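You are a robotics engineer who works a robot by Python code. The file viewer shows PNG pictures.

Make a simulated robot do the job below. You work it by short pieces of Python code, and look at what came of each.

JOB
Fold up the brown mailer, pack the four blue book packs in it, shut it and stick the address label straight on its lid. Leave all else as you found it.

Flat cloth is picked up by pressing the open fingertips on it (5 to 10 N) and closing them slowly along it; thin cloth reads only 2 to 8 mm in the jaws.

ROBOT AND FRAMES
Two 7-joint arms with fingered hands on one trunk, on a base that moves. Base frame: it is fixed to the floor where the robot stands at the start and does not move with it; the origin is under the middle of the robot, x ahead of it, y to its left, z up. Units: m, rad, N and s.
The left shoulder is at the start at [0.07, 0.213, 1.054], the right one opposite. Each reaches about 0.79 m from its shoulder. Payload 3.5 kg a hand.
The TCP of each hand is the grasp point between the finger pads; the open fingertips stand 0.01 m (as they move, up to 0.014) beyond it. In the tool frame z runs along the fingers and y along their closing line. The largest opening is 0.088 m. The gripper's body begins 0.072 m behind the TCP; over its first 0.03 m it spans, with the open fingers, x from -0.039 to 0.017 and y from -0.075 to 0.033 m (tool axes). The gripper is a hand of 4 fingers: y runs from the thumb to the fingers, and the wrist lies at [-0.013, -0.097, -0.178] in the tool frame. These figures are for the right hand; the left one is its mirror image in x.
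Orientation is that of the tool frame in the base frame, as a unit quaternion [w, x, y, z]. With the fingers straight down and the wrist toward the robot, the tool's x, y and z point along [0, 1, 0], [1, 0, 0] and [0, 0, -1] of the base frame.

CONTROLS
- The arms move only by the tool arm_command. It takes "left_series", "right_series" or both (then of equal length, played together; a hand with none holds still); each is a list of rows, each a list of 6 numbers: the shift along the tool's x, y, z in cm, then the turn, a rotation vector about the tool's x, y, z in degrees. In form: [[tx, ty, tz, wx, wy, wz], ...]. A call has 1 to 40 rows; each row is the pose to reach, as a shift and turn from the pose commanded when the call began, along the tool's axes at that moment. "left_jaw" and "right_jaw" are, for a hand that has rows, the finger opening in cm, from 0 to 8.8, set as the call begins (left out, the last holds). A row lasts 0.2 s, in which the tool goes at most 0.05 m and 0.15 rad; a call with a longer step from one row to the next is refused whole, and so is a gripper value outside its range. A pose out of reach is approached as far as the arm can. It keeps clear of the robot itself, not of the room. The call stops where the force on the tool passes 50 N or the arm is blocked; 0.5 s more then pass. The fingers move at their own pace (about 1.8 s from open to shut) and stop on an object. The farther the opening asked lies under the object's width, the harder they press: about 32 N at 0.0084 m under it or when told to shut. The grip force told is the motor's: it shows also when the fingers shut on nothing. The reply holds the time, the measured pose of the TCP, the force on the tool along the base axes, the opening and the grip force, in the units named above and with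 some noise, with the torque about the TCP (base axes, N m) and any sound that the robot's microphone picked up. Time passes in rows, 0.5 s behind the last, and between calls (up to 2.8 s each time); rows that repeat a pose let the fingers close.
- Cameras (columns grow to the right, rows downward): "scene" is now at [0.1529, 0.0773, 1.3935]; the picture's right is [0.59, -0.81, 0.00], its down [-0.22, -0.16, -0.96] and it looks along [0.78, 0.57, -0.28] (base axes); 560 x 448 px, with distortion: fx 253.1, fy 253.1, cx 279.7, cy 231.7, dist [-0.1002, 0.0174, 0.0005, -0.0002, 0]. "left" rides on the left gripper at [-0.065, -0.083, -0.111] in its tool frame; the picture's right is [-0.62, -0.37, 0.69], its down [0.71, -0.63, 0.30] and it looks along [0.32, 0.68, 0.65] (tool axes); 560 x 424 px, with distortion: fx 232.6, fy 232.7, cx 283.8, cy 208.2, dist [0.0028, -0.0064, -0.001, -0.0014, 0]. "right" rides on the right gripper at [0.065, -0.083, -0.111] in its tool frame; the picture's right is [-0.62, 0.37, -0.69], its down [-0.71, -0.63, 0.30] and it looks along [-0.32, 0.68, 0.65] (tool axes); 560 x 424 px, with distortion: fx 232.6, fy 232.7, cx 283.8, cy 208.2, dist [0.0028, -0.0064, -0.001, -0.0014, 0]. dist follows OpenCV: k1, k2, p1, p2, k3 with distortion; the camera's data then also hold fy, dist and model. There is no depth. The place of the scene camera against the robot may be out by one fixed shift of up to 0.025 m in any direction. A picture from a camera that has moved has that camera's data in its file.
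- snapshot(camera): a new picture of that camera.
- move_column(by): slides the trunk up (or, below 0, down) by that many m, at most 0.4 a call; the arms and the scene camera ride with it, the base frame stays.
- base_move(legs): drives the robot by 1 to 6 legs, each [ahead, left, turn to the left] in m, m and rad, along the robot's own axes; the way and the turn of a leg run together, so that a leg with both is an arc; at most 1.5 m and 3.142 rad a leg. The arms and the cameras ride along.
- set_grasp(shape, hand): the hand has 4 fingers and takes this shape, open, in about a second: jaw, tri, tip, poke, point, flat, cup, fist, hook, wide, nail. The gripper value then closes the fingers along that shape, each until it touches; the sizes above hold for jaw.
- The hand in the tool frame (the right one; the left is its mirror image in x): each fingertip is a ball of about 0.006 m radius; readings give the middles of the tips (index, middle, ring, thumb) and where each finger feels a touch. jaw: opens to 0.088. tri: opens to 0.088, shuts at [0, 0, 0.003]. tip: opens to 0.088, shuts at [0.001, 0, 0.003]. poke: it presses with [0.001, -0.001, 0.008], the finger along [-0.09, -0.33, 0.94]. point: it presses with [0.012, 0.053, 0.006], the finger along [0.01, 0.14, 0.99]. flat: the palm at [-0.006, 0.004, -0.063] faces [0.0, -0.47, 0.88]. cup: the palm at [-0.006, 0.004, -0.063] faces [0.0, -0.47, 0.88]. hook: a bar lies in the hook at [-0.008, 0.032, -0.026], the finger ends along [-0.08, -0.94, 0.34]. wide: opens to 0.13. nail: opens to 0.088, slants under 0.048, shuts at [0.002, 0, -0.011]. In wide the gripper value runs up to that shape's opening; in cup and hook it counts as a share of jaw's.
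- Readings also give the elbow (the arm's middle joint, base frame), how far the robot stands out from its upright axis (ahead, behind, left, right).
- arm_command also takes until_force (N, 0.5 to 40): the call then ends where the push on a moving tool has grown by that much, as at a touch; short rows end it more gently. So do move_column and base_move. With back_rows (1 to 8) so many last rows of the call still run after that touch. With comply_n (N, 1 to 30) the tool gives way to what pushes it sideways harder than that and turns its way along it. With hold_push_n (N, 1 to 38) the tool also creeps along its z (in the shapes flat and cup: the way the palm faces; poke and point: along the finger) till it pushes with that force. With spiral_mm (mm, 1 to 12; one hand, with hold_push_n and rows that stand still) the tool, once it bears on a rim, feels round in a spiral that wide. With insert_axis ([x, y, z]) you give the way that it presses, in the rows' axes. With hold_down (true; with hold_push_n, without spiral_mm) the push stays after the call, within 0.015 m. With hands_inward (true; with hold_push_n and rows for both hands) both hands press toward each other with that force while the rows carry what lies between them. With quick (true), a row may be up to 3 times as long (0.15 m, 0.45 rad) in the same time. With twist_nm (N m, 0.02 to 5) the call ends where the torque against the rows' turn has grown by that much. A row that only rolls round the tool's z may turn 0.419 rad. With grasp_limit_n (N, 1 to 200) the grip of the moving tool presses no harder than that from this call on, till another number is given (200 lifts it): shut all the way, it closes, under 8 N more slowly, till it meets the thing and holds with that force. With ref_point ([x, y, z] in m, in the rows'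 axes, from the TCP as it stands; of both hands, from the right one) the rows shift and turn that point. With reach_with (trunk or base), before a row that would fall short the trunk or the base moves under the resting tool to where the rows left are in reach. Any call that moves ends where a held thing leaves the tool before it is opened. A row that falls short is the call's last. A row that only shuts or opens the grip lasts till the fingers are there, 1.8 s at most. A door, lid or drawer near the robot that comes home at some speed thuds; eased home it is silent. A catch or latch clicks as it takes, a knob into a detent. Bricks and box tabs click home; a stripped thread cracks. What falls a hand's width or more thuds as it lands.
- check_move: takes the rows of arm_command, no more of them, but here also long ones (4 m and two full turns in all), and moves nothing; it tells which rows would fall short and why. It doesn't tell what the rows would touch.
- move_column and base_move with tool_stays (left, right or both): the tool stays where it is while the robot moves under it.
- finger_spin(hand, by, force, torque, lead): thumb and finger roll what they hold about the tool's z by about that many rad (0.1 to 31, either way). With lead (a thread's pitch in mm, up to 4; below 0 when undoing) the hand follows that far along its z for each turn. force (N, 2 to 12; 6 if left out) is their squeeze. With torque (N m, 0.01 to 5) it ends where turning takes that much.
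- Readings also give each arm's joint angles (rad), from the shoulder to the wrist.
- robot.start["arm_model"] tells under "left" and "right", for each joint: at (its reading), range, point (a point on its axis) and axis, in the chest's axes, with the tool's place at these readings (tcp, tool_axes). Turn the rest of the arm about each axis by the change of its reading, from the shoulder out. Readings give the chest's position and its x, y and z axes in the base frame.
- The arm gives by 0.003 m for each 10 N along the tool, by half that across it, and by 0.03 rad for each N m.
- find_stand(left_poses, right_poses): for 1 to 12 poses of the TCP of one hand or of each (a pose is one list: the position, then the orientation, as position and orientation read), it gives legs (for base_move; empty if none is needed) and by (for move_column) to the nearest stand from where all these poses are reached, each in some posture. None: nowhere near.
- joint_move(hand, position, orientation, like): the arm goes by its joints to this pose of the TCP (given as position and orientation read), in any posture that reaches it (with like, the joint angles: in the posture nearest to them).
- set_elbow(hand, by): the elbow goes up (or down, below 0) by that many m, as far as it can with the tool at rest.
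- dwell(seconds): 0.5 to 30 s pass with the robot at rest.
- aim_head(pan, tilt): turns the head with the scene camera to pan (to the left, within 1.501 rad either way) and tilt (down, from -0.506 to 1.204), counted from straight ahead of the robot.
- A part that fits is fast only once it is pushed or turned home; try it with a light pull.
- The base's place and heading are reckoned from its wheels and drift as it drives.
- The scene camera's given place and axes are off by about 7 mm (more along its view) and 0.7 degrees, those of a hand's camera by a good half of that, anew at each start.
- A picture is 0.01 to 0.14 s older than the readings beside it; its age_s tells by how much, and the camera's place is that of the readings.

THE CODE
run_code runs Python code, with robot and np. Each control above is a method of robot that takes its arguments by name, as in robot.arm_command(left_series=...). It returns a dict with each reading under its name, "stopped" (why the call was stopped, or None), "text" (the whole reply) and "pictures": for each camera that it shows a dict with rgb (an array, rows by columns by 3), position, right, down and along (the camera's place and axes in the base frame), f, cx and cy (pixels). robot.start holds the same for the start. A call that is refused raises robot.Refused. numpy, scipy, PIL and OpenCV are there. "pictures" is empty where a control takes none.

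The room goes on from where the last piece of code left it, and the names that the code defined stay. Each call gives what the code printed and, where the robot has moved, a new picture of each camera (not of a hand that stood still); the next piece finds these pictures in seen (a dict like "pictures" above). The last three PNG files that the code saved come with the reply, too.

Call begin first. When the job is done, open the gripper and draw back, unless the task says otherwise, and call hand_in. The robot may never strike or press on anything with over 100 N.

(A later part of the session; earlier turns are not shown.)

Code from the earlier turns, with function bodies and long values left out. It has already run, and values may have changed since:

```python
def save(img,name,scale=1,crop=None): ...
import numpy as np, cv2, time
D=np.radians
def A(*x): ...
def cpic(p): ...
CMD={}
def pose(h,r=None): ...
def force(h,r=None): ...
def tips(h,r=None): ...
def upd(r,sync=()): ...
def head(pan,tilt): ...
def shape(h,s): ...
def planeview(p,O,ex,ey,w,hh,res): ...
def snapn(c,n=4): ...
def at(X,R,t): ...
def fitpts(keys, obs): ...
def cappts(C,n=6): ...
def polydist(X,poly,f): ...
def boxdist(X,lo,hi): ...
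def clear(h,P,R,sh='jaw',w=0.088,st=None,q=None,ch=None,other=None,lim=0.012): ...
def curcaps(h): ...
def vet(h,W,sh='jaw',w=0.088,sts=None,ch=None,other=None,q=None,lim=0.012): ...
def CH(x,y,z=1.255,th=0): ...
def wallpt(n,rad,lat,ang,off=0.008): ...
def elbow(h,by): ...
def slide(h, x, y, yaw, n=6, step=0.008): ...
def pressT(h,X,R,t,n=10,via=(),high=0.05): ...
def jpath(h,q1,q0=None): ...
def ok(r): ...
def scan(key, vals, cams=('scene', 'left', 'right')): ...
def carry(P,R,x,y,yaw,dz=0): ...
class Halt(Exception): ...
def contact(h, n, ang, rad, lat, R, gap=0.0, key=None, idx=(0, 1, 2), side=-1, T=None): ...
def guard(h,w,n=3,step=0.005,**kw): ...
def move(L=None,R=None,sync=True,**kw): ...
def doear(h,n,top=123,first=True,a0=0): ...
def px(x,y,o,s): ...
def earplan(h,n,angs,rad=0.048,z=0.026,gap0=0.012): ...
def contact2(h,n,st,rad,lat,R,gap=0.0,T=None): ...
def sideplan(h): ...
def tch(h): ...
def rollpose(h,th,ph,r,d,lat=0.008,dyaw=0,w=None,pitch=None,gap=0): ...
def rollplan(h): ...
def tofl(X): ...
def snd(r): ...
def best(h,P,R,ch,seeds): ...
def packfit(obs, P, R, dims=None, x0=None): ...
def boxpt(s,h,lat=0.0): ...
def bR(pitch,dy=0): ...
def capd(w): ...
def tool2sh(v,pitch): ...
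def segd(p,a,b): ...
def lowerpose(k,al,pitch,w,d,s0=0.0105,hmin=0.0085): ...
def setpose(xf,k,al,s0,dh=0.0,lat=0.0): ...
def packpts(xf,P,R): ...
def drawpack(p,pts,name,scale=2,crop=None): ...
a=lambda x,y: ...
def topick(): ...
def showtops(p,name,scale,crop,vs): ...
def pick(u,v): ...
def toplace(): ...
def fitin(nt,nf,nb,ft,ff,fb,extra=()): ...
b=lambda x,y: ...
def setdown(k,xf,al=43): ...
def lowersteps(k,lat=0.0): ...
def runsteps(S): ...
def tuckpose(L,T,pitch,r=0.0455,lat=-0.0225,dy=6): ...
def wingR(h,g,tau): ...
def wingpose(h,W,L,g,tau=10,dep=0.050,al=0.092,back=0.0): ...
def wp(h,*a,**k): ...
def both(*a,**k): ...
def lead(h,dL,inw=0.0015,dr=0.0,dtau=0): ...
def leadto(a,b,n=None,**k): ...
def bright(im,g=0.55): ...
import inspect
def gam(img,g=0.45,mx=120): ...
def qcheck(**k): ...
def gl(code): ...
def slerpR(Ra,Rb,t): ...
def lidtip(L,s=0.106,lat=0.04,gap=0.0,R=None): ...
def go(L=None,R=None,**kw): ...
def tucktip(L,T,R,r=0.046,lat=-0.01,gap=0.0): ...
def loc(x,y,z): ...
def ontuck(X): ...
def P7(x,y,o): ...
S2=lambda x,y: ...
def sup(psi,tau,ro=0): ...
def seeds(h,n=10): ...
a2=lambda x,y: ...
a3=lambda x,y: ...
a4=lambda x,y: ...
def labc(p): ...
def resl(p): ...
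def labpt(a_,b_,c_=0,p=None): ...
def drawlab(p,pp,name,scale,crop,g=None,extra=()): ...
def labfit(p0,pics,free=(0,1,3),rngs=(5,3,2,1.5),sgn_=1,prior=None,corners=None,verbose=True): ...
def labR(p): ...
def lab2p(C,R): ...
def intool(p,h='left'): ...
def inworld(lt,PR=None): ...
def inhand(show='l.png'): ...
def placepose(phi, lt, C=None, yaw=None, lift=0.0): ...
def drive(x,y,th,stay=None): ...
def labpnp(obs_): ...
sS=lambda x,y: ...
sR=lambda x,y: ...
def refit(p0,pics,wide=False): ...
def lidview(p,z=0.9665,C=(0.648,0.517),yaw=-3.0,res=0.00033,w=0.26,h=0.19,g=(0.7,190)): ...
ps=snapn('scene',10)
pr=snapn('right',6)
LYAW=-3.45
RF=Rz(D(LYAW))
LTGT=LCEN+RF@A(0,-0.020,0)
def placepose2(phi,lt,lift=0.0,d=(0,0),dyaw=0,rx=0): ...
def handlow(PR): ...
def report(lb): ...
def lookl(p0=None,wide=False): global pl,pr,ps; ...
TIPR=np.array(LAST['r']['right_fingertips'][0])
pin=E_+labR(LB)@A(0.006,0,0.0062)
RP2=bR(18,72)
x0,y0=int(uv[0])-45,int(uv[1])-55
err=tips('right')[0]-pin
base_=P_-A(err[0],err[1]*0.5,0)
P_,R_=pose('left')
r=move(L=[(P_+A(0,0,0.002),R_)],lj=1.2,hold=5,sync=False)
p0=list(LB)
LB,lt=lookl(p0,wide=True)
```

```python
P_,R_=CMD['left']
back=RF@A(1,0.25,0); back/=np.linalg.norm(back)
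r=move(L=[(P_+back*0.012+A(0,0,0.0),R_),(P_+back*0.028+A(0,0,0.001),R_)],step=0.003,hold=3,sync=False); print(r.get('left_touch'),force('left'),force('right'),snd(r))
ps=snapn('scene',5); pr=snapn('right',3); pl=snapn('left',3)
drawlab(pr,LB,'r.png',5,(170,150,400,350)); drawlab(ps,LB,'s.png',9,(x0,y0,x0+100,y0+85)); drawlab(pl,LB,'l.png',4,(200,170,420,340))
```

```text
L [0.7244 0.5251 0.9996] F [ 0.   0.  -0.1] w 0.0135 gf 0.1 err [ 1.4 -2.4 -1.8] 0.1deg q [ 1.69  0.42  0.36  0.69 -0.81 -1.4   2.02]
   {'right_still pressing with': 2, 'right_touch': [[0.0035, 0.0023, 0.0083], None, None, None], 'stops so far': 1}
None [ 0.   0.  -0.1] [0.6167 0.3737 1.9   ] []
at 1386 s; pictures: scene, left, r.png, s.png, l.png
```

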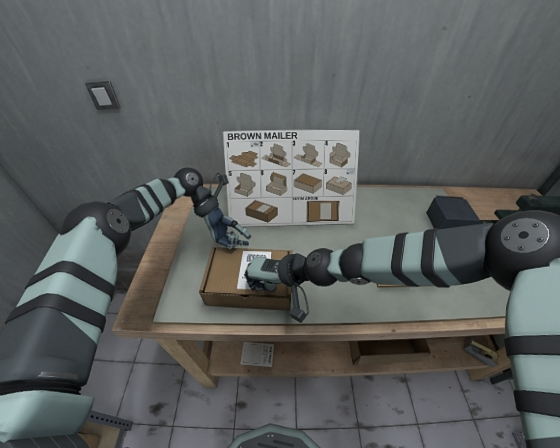

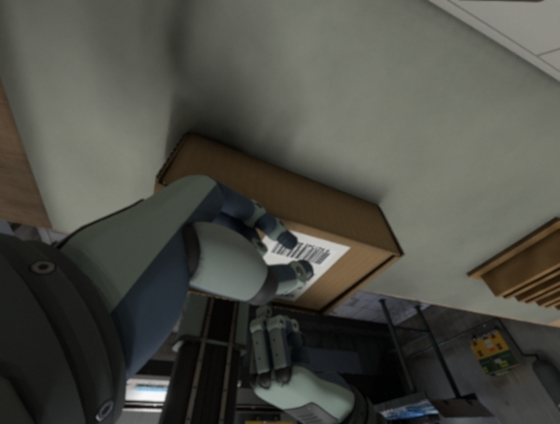

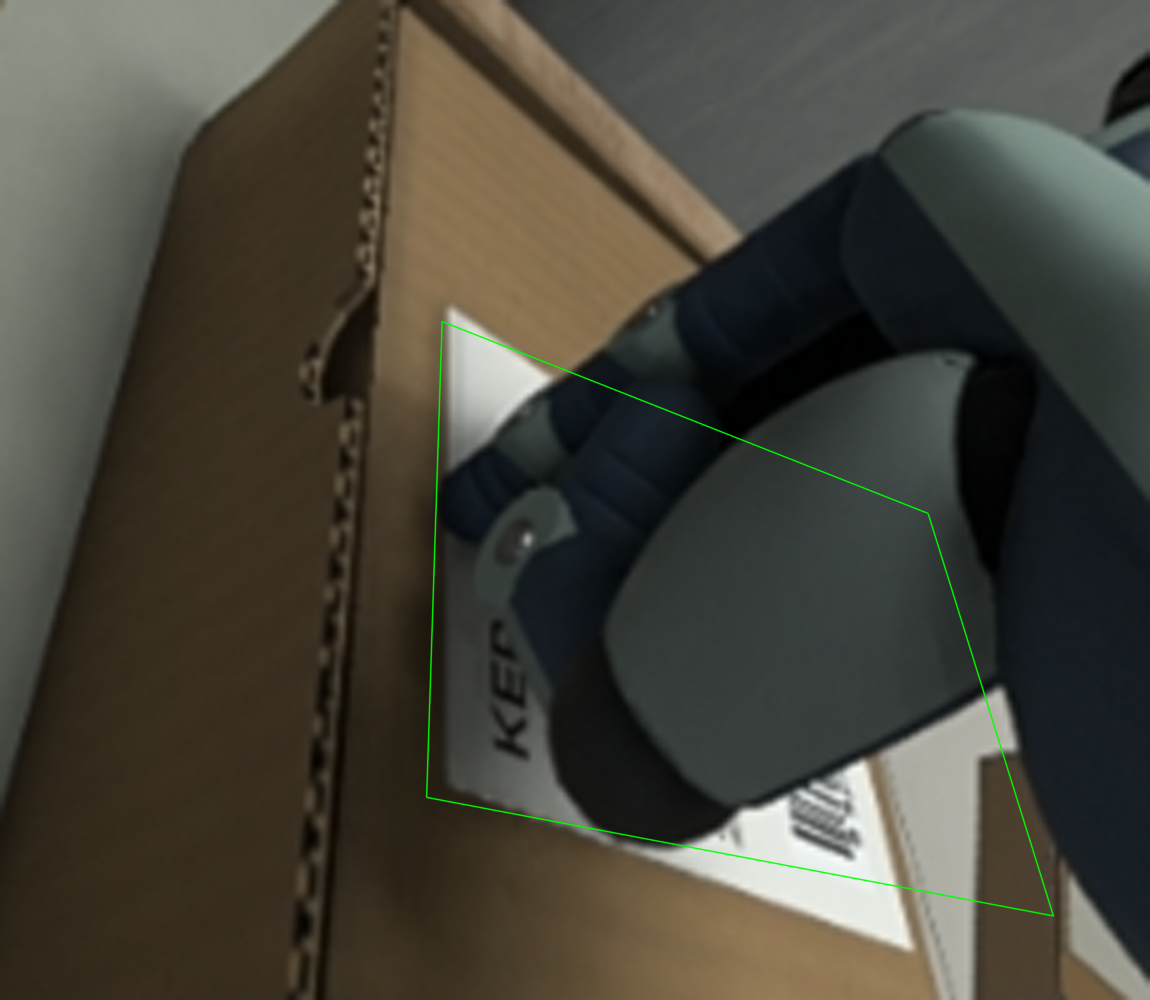

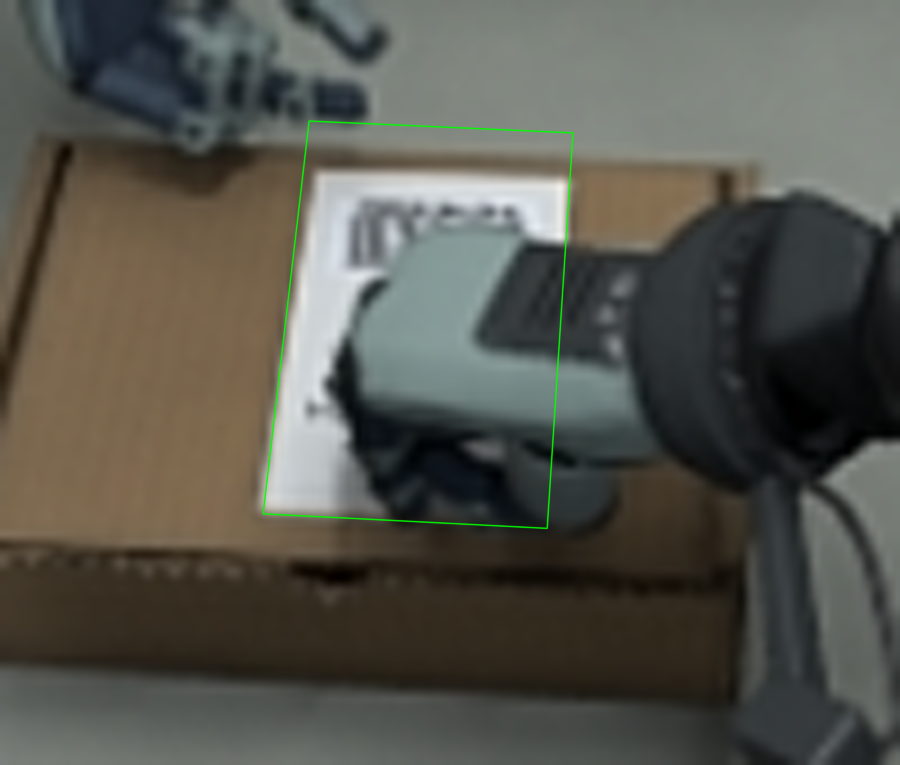

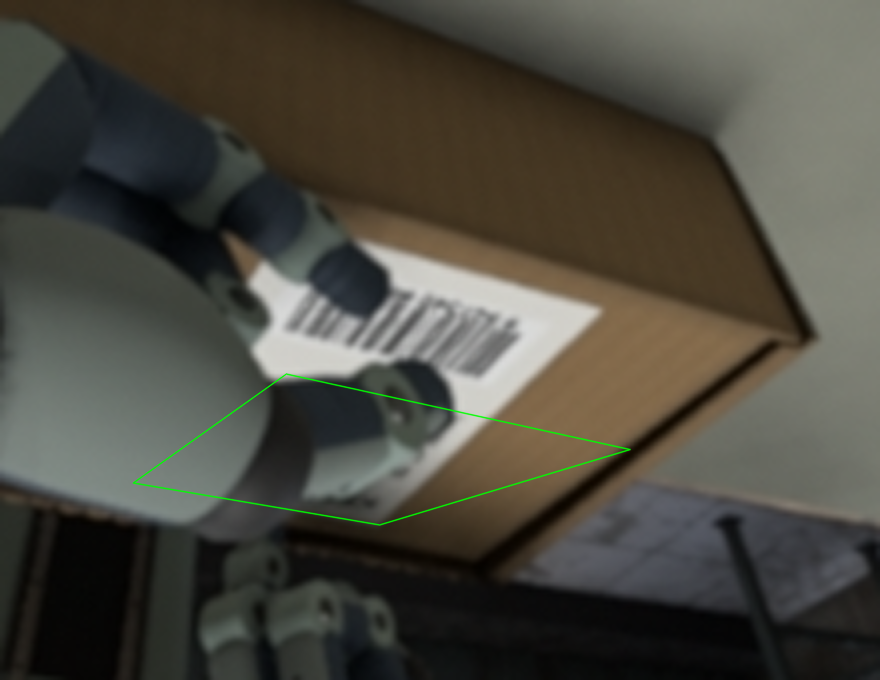

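```python
P_,R_=pose('left')
go(L=[(P_+A(0.0,0.02,0.04),R_),(P_+A(-0.03,0.10,0.08),R_)],step=0.015,hold=1)
Pr,Rr=pose('right'); CMD['right']=(Pr,Rr)
go(R=[(Pr+A(0,0,0.012),Rr)],step=0.004,hold=1,sync=False)
go(R=[(Pr+A(0.02,-0.13,0.08),Rr)],step=0.02,hold=3)
ps=snapn('scene',10); pr=snapn('right',5); pl=snapn('left',5)
LB=labfit([LTGT[0]+0.003,LTGT[1],0.965,LYAW,0,-1.5],[ps,pr,pl],free=(0,1,2,3,4,5))
for p_ in (ps,pr,pl): labfit(LB,[p_])
print('offset',np.round(RF.T@(np.array(LB[:3])-LTGT)*1000,1),'yaw err',LB[3]-LYAW)
im1,f1=lidview(ps,z=0.965); save(im1,'s.png'); im2,f2=lidview(pr,z=0.965); save(im2,'r.png'); im3,f3=lidview(pl,z=0.965); save(im3,'l.png')
```

```text
L [0.6945 0.623  1.0799] F [-0.7 -0.2  0.3] w 0.0135 gf 0.0 err [ 0.1 -2.1  0.3] 0.0deg q [ 1.96  0.63  0.19  0.9  -1.01 -1.51  2.1 ]
   {'right_still pressing with': 2, 'right_touch': [[0.0024, -0.0015, 0.0076], None, None, None], 'stops so far': 1}
R [0.5966 0.5008 0.9803] F [ 0.4  0.  -0.1] w 0.0001 gf 0.0 err [-0.9  0.3 -1.4] 0.0deg q [ 1.9   0.11  0.75  1.69 -0.18 -0.02 -1.29]
   {'stops so far': 1}
R [0.6194 0.3703 1.048 ] F [ 0.1  0.5 -0.2] w 0.0001 gf 0.1 err [ 1.8 -0.2 -1.7] 0.0deg q [ 2.11  0.42  0.64  1.73 -0.21 -0.35 -1.35]
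   {'stops so far': 1}
labfit [ 0.6528  0.5024  0.9647 -2.7541 -0.0842 -2.139 ] n 264 med 0.21
labfit [ 0.653   0.5015  0.9647 -2.7796 -0.0842 -2.139 ] n 88 med 0.08
labfit [ 0.6524  0.5027  0.9647 -2.7632 -0.0842 -2.139 ] n 88 med 0.21
labfit [ 0.6531  0.5025  0.9647 -2.7621 -0.0842 -2.139 ] n 88 med 0.16
offset [ 4.1  5.1 -0.3] yaw err 0.6958624080800431
at 1392 s; pictures: scene, right, left, s.png, r.png, l.png
```

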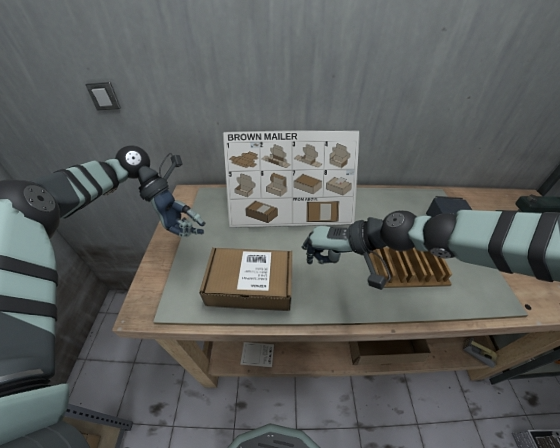

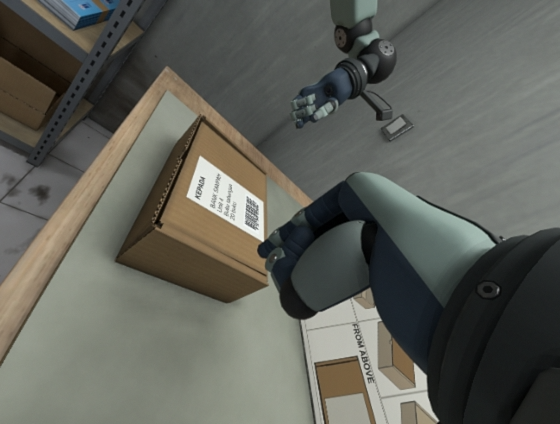

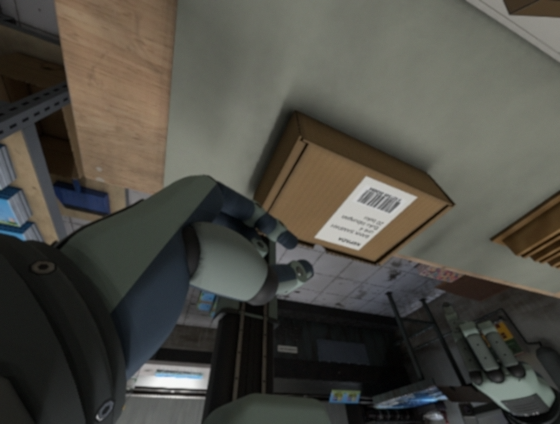

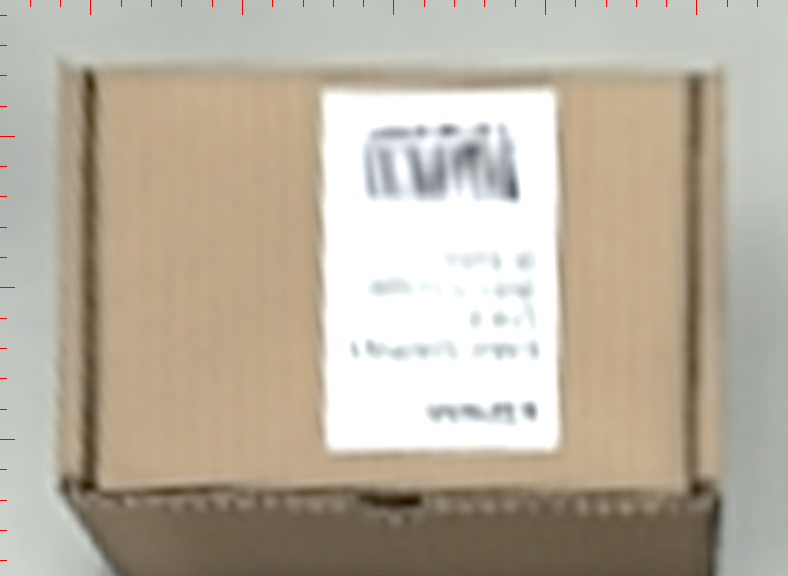

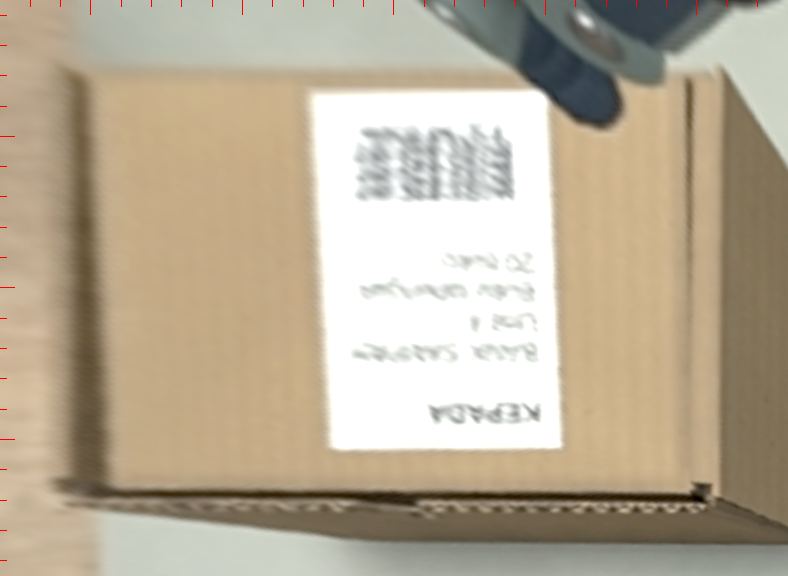

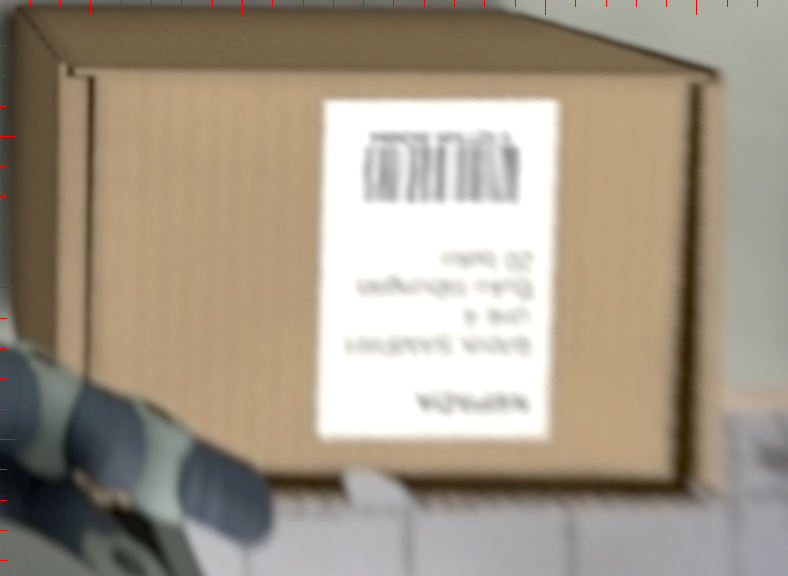

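```python
LB0=list(LB)
RP3=bR(32,75)
def labtip(a_,b_,h_,R=None,p=None): return at(labpt(a_,b_,0.006+h_,p or LB),RP3 if R is None else R,TIPR)
go(R=[labtip(0,0,0.04),labtip(0,0,0.004)],step=0.02,hold=2)
r=move(R=[labtip(0,0,-0.006)],step=0.001,until_force=1.0,sync=False); print(r['stopped'] is not None,r.get('right_touch'),tips('right')[0])
r=move(R=[CMD['right']],hold=4,hold_push_n=1.8,sync=False); print(r.get('right_mean force'),r.get('right_touch'))
P_,R_=CMD['right']; t0_=tips('right')[0]
dd=RF@A(-0.004,-0.0045,0)
r=move(R=[(P_+dd*k/6,R_) for k in range(1,7)],hold=3,hold_push_n=1.8,sync=False); print(r.get('right_mean force'),r.get('right_touch'),(tips('right')[0]-t0_)*1000,snd(r))
Pr,Rr=pose('right'); CMD['right']=(Pr,Rr)
go(R=[(Pr+A(0,0,0.012),Rr)],step=0.004,sync=False)
park=(A(0.62,0.37,1.048),RP2)
go(R=[(Pr+A(0,-0.03,0.05),Rr),park],step=0.02,hold=3)
def measure():
    global ps,pr,pl
    ps=snapn('scene',8); pr=snapn('right',4); pl=snapn('left',4)
    lb=labfit(LB,[ps,pr,pl],free=(0,1,2,3,4,5),rngs=(6,4,3,2,1.5))
    print('offset',np.round(RF.T@(np.array(lb[:3])-LTGT)*1000,1),'yaw err',round(lb[3]-LYAW,2))
    im1,f1=lidview(ps,z=0.965); save(im1,'s.png'); return lb
LB=measure()
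```

```text
R [0.6527 0.5009 0.9789] F [ 0.  -0.2 -0.3] w 0.0001 gf 0.0 err [-1.3 -0.7  1.2] 0.4deg q [ 1.67  0.14  0.77  1.35 -0.44 -0.26 -1.4 ]
   {'stops so far': 1}
STOPPED: stopped in row 10 (right hand): the force on the tool changed by as much as was asked; the commanded pose now lies on the row's line, as far along as the tool got
R [0.6537 0.5008 0.9715] F [1.1 0.8 0.9] w 0.0001 gf 0.1 err [0. 0. 0.] 0.0deg q [ 1.65  0.13  0.77  1.33 -0.45 -0.26 -1.4 ]
   {'right_touch': [[0.0027, -0.0021, 0.0066], None, None, None], 'stops so far': 1}
True [[0.0027, -0.0021, 0.0066], None, None, None] [0.6526 0.5031 0.9691]
R [0.6535 0.5012 0.9711] F [-1.  -1.7  2.6] w 0.0001 gf 0.0 err [0. 0. 0.] 0.0deg q [ 1.65  0.13  0.77  1.33 -0.45 -0.26 -1.4 ]
   {'right_touch': [[0.0025, -0.0019, 0.0063], None, None, None], 'stops so far': 1}
[0.26, 0.02, 1.54] [[0.0025, -0.0019, 0.0063], None, None, None]
R [0.6498 0.4971 0.972 ] F [-0.9  1.   2.9] w 0.0001 gf 0.0 err [0. 0. 0.] 0.0deg q [ 1.66  0.14  0.76  1.35 -0.46 -0.25 -1.41]
   {'right_touch': [[0.0024, -0.0016, 0.0062], None, None, None], 'stops so far': 1}
[0.35, 0.6, 2.54] [[0.0024, -0.0016, 0.0062], None, None, None] [-4.0672 -4.6178  1.475 ] []
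R [0.6488 0.4969 0.9806] F [-0.3  0.3  0. ] w 0.0001 gf 0.1 err [-1.  -0.2 -3.4] 0.1deg q [ 1.69  0.15  0.76  1.38 -0.45 -0.25 -1.4 ]
   {'stops so far': 1}
R [0.6172 0.3713 1.0436] F [0.5 0.8 0. ] w 0.0001 gf 0.1 err [-2.8  1.3 -4.4] 0.4deg q [ 2.11  0.4   0.61  1.72 -0.25 -0.34 -1.33]
   {'stops so far': 1}
labfit [ 0.6529  0.5022  0.9647 -2.7529  0.1336 -2.2032] n 264 med 0.2
offset [ 4.2  5.  -0.3] yaw err 0.7
at 1404 s; pictures: scene, right, s.png
```

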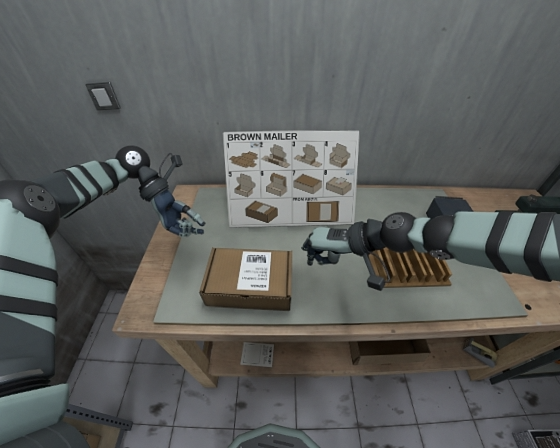

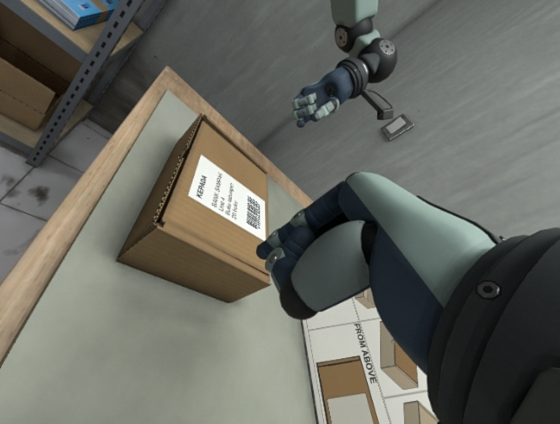

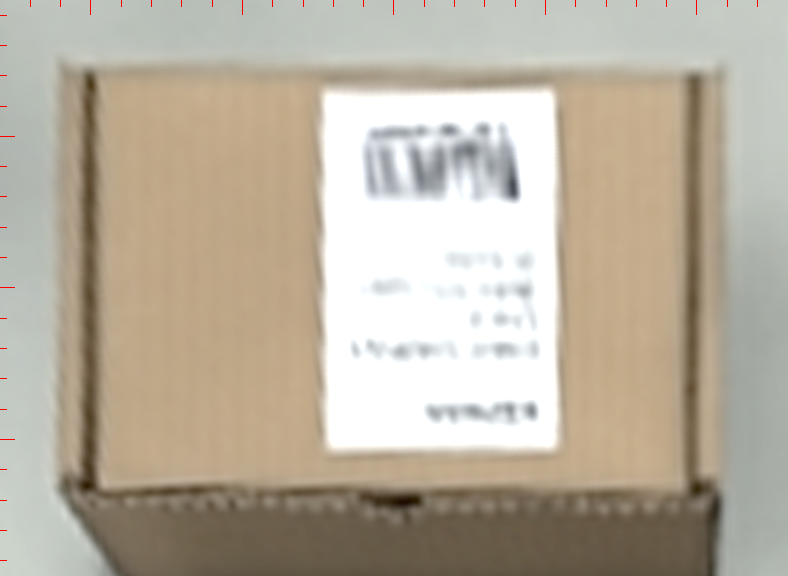

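```python
RP3=bR(19,75)
def pressat(a_,b_,n):
    go(R=[labtip(a_,b_,0.004)],step=0.02,hold=1,quiet=True)
    move(R=[labtip(a_,b_,-0.003)],step=0.002,quiet=True,sync=False)
    r=move(R=[CMD['right']],hold=10,hold_push_n=n,quiet=True,sync=False)
    print((a_,b_),r.get('right_mean force'),np.round(force('right'),1),np.round(tips('right')[0],4),snd(r))
    Pr,Rr=pose('right'); CMD['right']=(Pr,Rr)
    move(R=[labtip(a_,b_,0.006)],step=0.005,quiet=True,sync=False)
go(R=[labtip(0,0,0.04)],step=0.02)
pressat(0,0,12)
for a_,b_ in ((0.024,0),(-0.024,0),(0,0.026),(0,-0.026)): pressat(a_,b_,10)
go(R=[labtip(0,-0.03,0.05),park],step=0.02,hold=3)
LB=measure()
```

```text
R [0.6552 0.5011 1.0153] F [-0.1 -0.2  0. ] w 0.0001 gf 0.1 err [ 2.4 -0.9  1.7] 0.7deg q [ 1.91  0.04  0.74  1.4  -0.23 -0.3  -1.21]
   {'stops so far': 1}
(0, 0) [-1.57, -2.28, 10.31] [-2.4 -1.6 11.3] [0.6527 0.5036 0.9688] []
(0.024, 0) [-2.15, -0.7, 10.41] [-1.4  1.4  8.8] [0.6764 0.504  0.9687] []
(-0.024, 0) [-0.43, -1.0, 9.82] [-1.4 -1.9 10.1] [0.629  0.5065 0.9669] []
(0, 0.026) [-0.46, 0.85, 9.11] [ 0.5  3.  10.3] [0.6548 0.5266 0.9698] []
(0, -0.026) [-1.35, -2.52, 9.11] [-2.8 -1.3  9. ] [0.6517 0.4775 0.9691] []
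R [0.6218 0.3698 1.0434] F [-0.3  0.   0.8] w 0.0001 gf 0.0 err [ 1.8 -0.2 -4.6] 0.7deg q [ 2.13  0.33  0.52  1.69 -0.35 -0.35 -1.27]
   {'stops so far': 1}
labfit [ 0.6531  0.5024  0.9649 -2.716   0.0387 -2.276 ] n 264 med 0.23
offset [ 4.4  5.1 -0.1] yaw err 0.73
at 1436 s; pictures: scene, s.png
```

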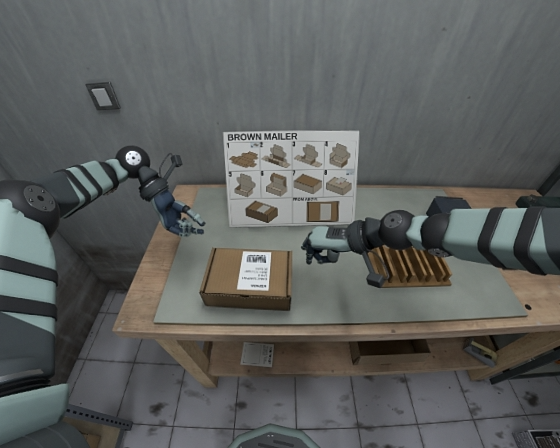

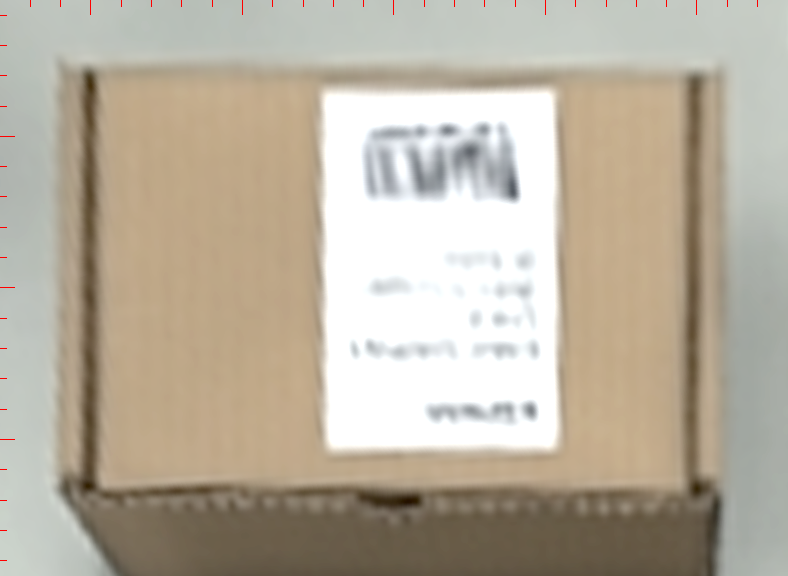

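```python
go(R=[labtip(0,-0.03,0.04)],step=0.02,quiet=True)
for a_,b_ in ((0.024,-0.026),(0.046,-0.027),(0.046,0),(0.046,0.027),(0.024,0.026),(-0.024,0.026),(-0.046,0.027),(-0.046,0),(-0.046,-0.027),(-0.024,-0.026)): pressat(a_,b_,9)
# rub in lanes
lanes=(-0.029,-0.0145,0,0.0145,0.029)
go(R=[labtip(-0.047,lanes[0],0.004)],step=0.01,hold=1,quiet=True)
move(R=[labtip(-0.047,lanes[0],-0.003)],step=0.002,quiet=True,sync=False)
move(R=[CMD['right']],hold=6,hold_push_n=7,quiet=True,sync=False)
a0=-0.047
for i,b_ in enumerate(lanes):
    P_,R_=CMD['right']
    here=labR(LB).T@(P_+R_@TIPR-np.array(LB[:3]))
    w=[(P_+labR(LB)@A(a0-here[0],b_-here[1],0),RP3),(P_+labR(LB)@A(-a0-here[0],b_-here[1],0),RP3)]
    r=move(R=w,step=0.005,hold=1,hold_push_n=7,quiet=True,sync=False); a0=-a0
    print(i,np.round(force('right'),1),np.round(labR(LB).T@(tips('right')[0]-np.array(LB[:3])),4),snd(r))
Pr,Rr=pose('right'); CMD['right']=(Pr,Rr)
go(R=[(Pr+A(0,0,0.012),Rr)],step=0.004,sync=False,quiet=True)
go(R=[(Pr+A(0,-0.02,0.06),Rr),park],step=0.02,hold=3)
LB=measure()
```

```text
(0.024, -0.026) [-1.35, -0.86, 8.26] [-1.8 -0.9  9.6] [0.6767 0.477  0.97  ] []
(0.046, -0.027) [-1.21, -0.99, 8.1] [-1.5 -0.2  7.8] [0.6991 0.4744 0.9691] []
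(0.046, 0) [-1.02, -1.04, 8.19] [-1.4 -0.7  9.5] [0.7003 0.5028 0.973 ] []
(0.046, 0.027) [-0.76, -2.26, 9.37] [-2.8 -3.   9.6] [0.6995 0.5282 0.9702] []
(0.024, 0.026) [-0.3, -0.73, 8.43] [ 0.5 -0.7 10.1] [0.6772 0.5315 0.9721] []
(-0.024, 0.026) [-1.02, -0.54, 8.79] [-1.5 -1.7  9.6] [0.6298 0.5301 0.9683] []
(-0.046, 0.027) [-0.67, -2.67, 8.42] [-2.8 -3.   9.5] [0.6083 0.5324 0.9664] []
(-0.046, 0) [-0.16, -0.96, 8.13] [-0.3 -1.4  8.8] [0.6075 0.5049 0.9665] []
(-0.046, -0.027) [-1.23, -1.14, 8.3] [-1.8  0.2  9.8] [0.6082 0.4786 0.9665] []
(-0.024, -0.026) [0.2, -1.77, 8.18] [-1.1 -1.9  8.6] [0.628  0.4778 0.9684] []
0 [-4.2 -0.2  5.9] [ 0.0507 -0.0242  0.0023] []
1 [ 2.1 -0.1  8.7] [-0.0415 -0.0089  0.0035] []
2 [-2.9 -0.4  5.9] [0.0457 0.0029 0.0032] []
3 [3.  0.  8.3] [-0.0429  0.0179  0.0047] []
4 [-3.7 -0.5  7. ] [0.0463 0.0325 0.0034] []
R [0.6213 0.3697 1.0481] F [-0.2  0.8 -0.7] w 0.0001 gf 0.0 err [ 1.3 -0.3  0.1] 0.4deg q [ 2.18  0.26  0.39  1.68 -0.51 -0.33 -1.2 ]
   {'stops so far': 1}
labfit [ 0.6533  0.5025  0.9648 -2.7693  0.0182 -2.2187] n 264 med 0.22
offset [ 4.6  5.2 -0.2] yaw err 0.68
at 1521 s; pictures: scene, right, s.png
```

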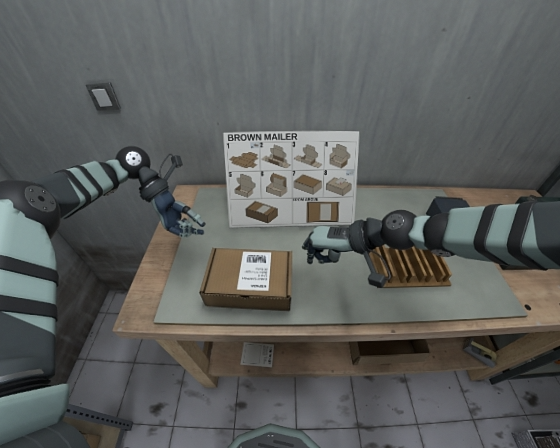

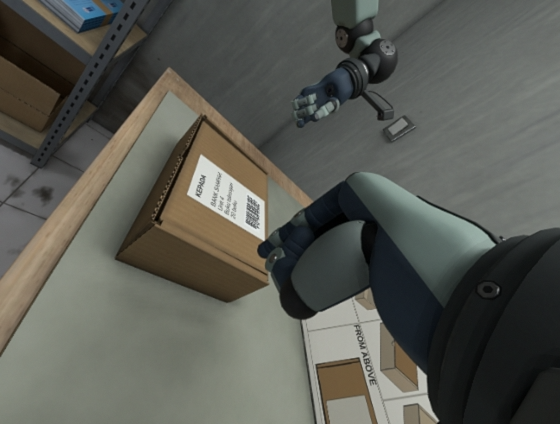

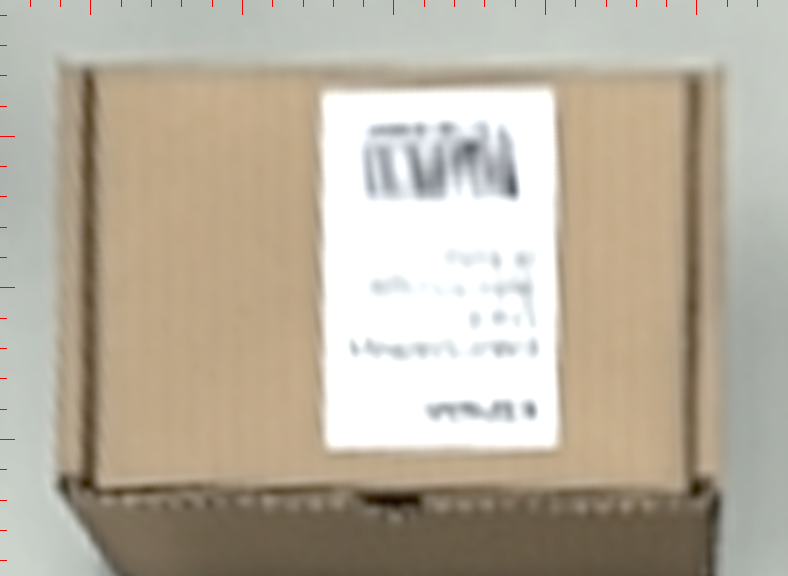

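```python
save(gam(pr['rgb'],0.7,190),'r.png',4,(90,95,310,320)); save(gam(pl['rgb'],0.7,190),'l.png',4,(235,90,475,290))
Pl,Rl=pose('left'); Pr,Rr=pose('right')
go(L=[(Pl+A(-0.02,0.06,0.06),Rl)],R=[(Pr+A(-0.02,-0.08,0.09),Rr)],hold=1)
shape('left','jaw'); shape('right','jaw')
move(L=[CMD['left']],R=[CMD['right']],lj=8.8,rj=8.8,hold=3,grasp_limit_n=200)
drive(-0.08,0.44,D(-8))
head(-0.05,0.62)
upd(robot.dwell(seconds=8))
pf=snapn('scene',8); save(pf['rgb'],'s.png',2)
```

```text
L [0.6756 0.6849 1.1357] F [ 1.  -1.2 -0.7] w 0.0135 gf 0.1 err [ 0.8  0.7 -2.9] 0.2deg q [ 2.14  0.78  0.2   0.96 -0.96 -1.71  2.09]
R [0.6036 0.2906 1.1361] F [0.2 0.4 0.4] w 0.0001 gf 0.0 err [ 2.3  0.9 -2. ] 0.6deg q [ 2.44  0.44  0.29  1.72 -0.52 -0.6  -1.15]
   {'stops so far': 1}
L [0.6755 0.6848 1.1357] F [ 0.5  0.1 -0.1] w 0.0856 gf 0.0 err [-0.1 -0.   0. ] 0.0deg q [ 2.14  0.78  0.2   0.96 -0.96 -1.71  2.09]
R [0.6036 0.2906 1.1361] F [ 0.8 -0.8 -0.4] w 0.0806 gf 0.1 err [0. 0. 0.] 0.0deg q [ 2.44  0.44  0.29  1.72 -0.52 -0.59 -1.15]
   {'stops so far': 1}
None [-0.0718  0.439  -0.1401] [0.4614 0.6973 1.1358] [0.4178 0.2995 1.1383] [2.142, 0.777, 0.199, 0.953, -0.96, -1.709, 2.087] [0.617, 0.265, 0.562, 0.398]
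at 1538 s; pictures: scene, right, left, r.png, l.png, s.png
```

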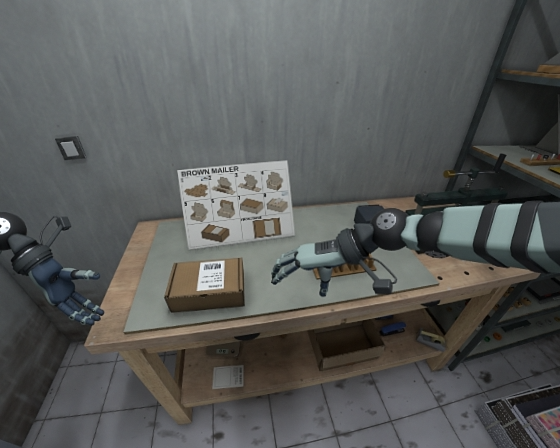

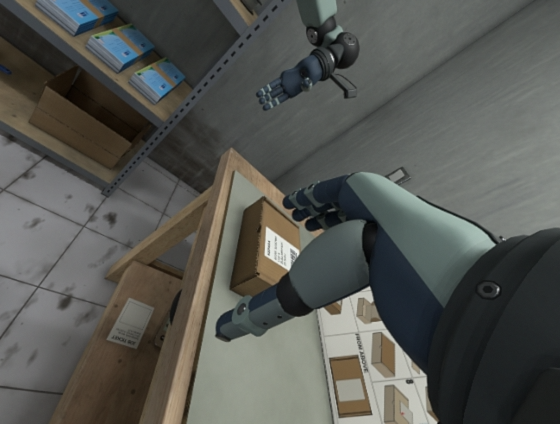

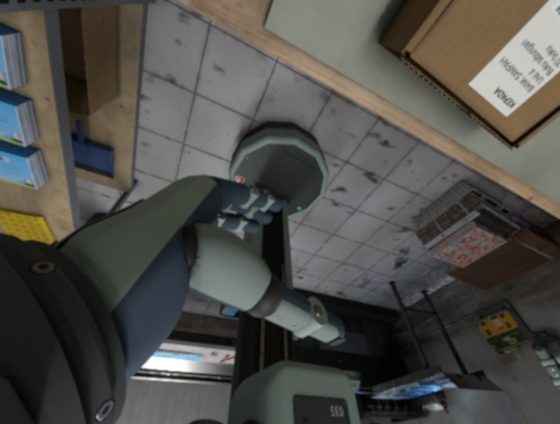

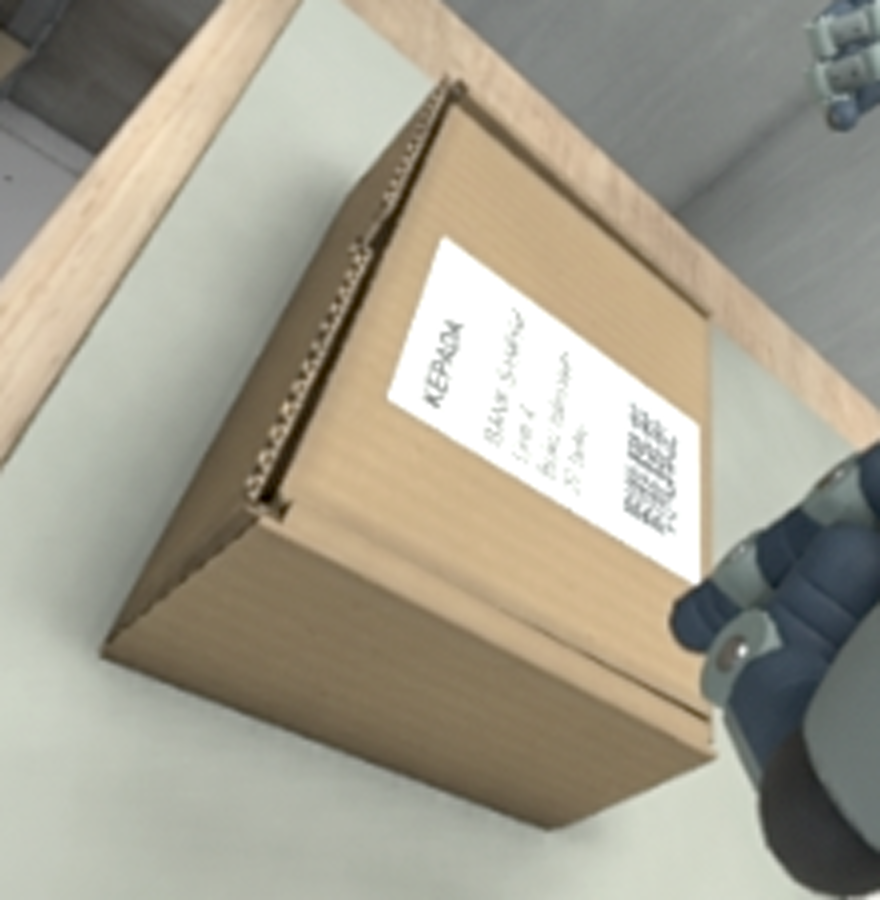

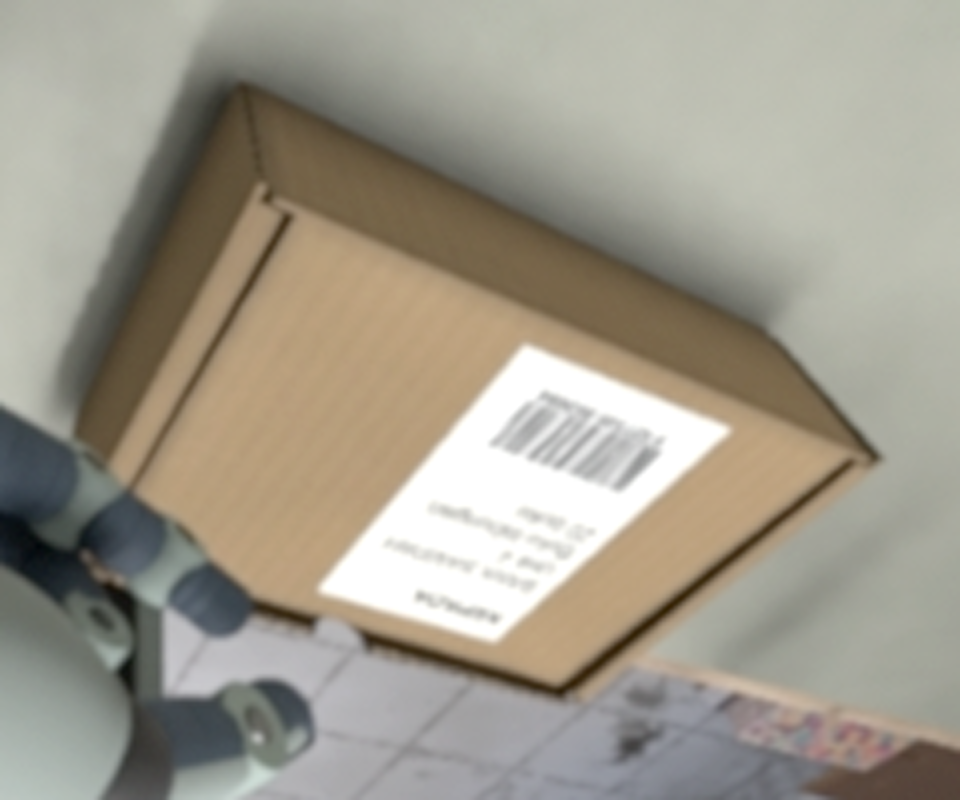

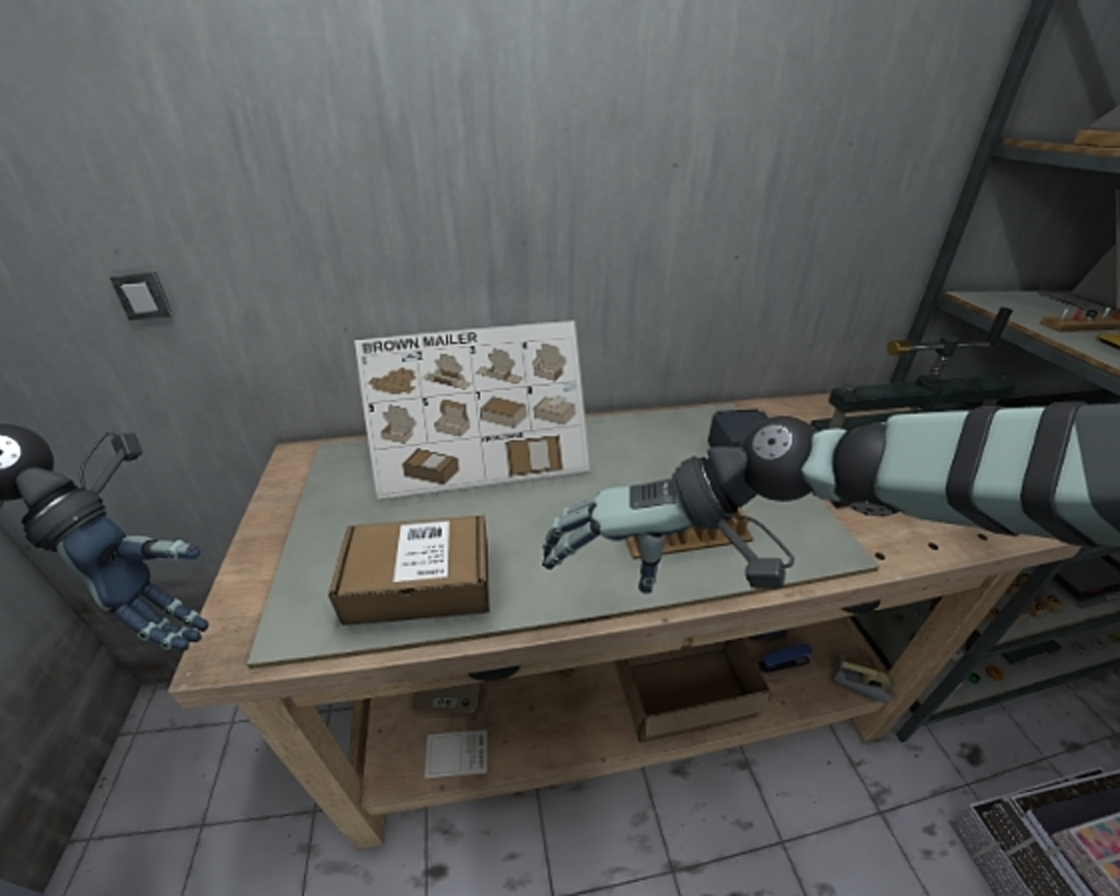

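```python
Pr,Rr=pose('right')
go(R=[(Pr+A(-0.06,-0.20,-0.10),Rr)],hold=2)
head(-0.2,0.55)
pf=snapn('scene',8)
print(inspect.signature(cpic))
try:
    p0_=cpic(robot.start['pictures']['scene'])
except Exception as e_:
    print('cpic',e_); p0_=cpic('scene',robot.start['pictures']['scene'])
O_=A(1.15,0.85,0.893)
ia=planeview(p0_,O_,A(0,-1,0),A(-1,0,0),1.25,0.68,0.00125); ib=planeview(pf,O_,A(0,-1,0),A(-1,0,0),1.25,0.68,0.00125)
save(np.vstack([ia,ib]),'cmp.png')
```

```text
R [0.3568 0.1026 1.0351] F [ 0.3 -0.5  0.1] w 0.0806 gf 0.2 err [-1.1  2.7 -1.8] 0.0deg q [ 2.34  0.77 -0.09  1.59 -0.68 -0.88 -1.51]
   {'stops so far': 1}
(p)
at 1546 s; pictures: scene, right, cmp.png
```

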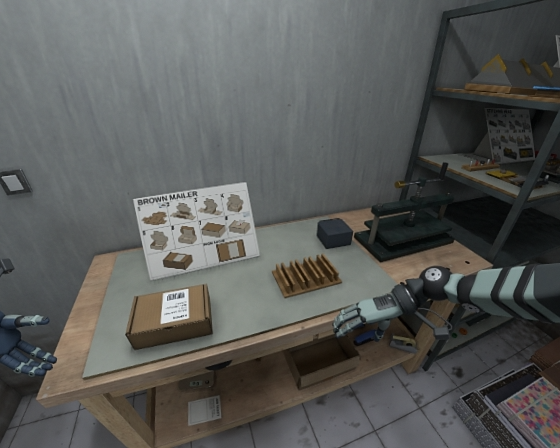

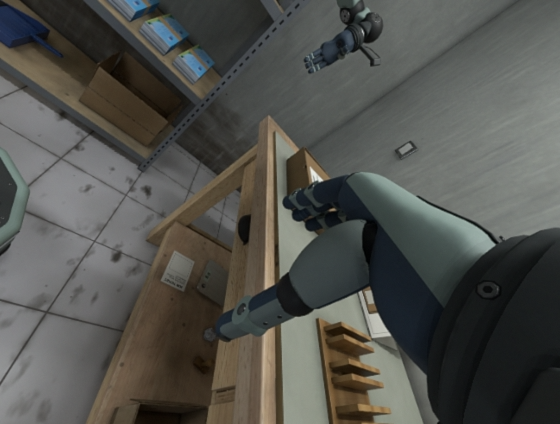

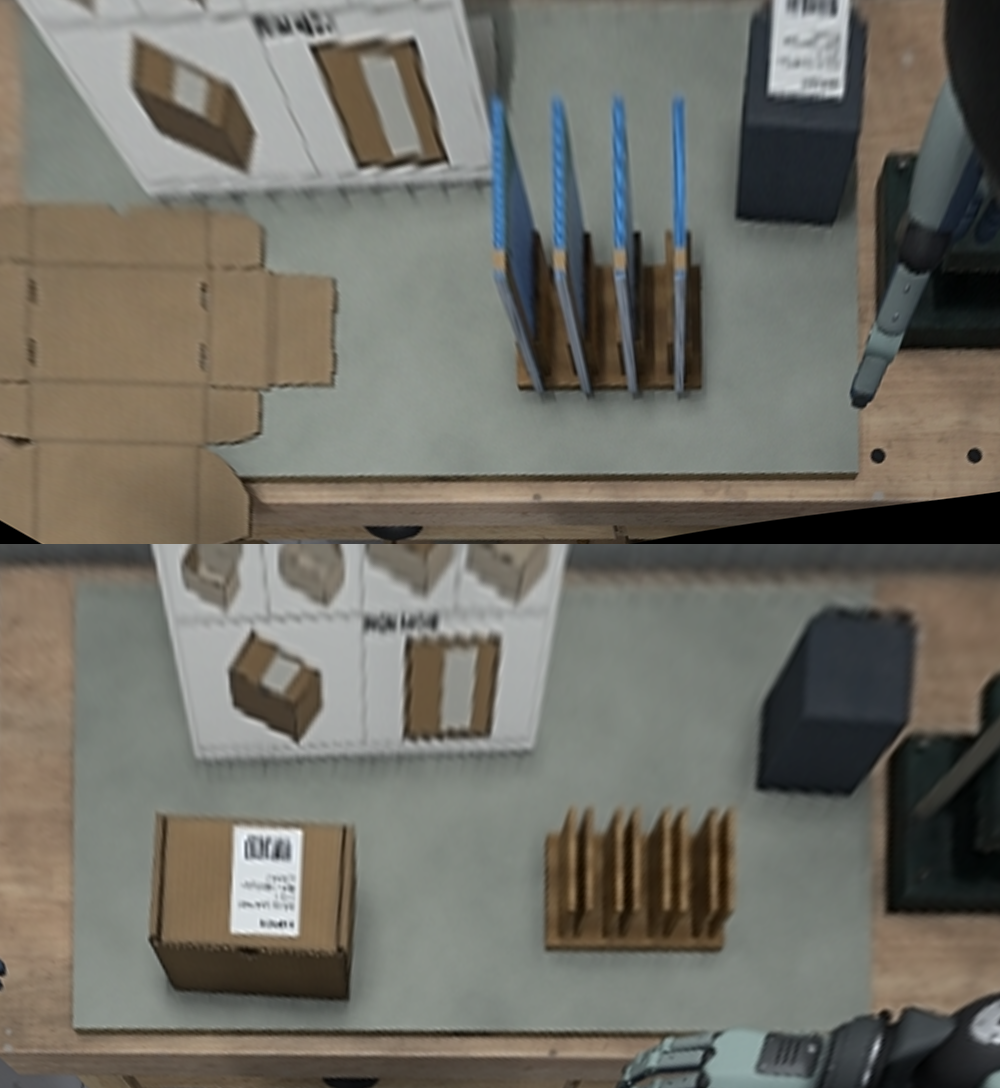

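Request:
hand_in()

```text
Handed in.
```

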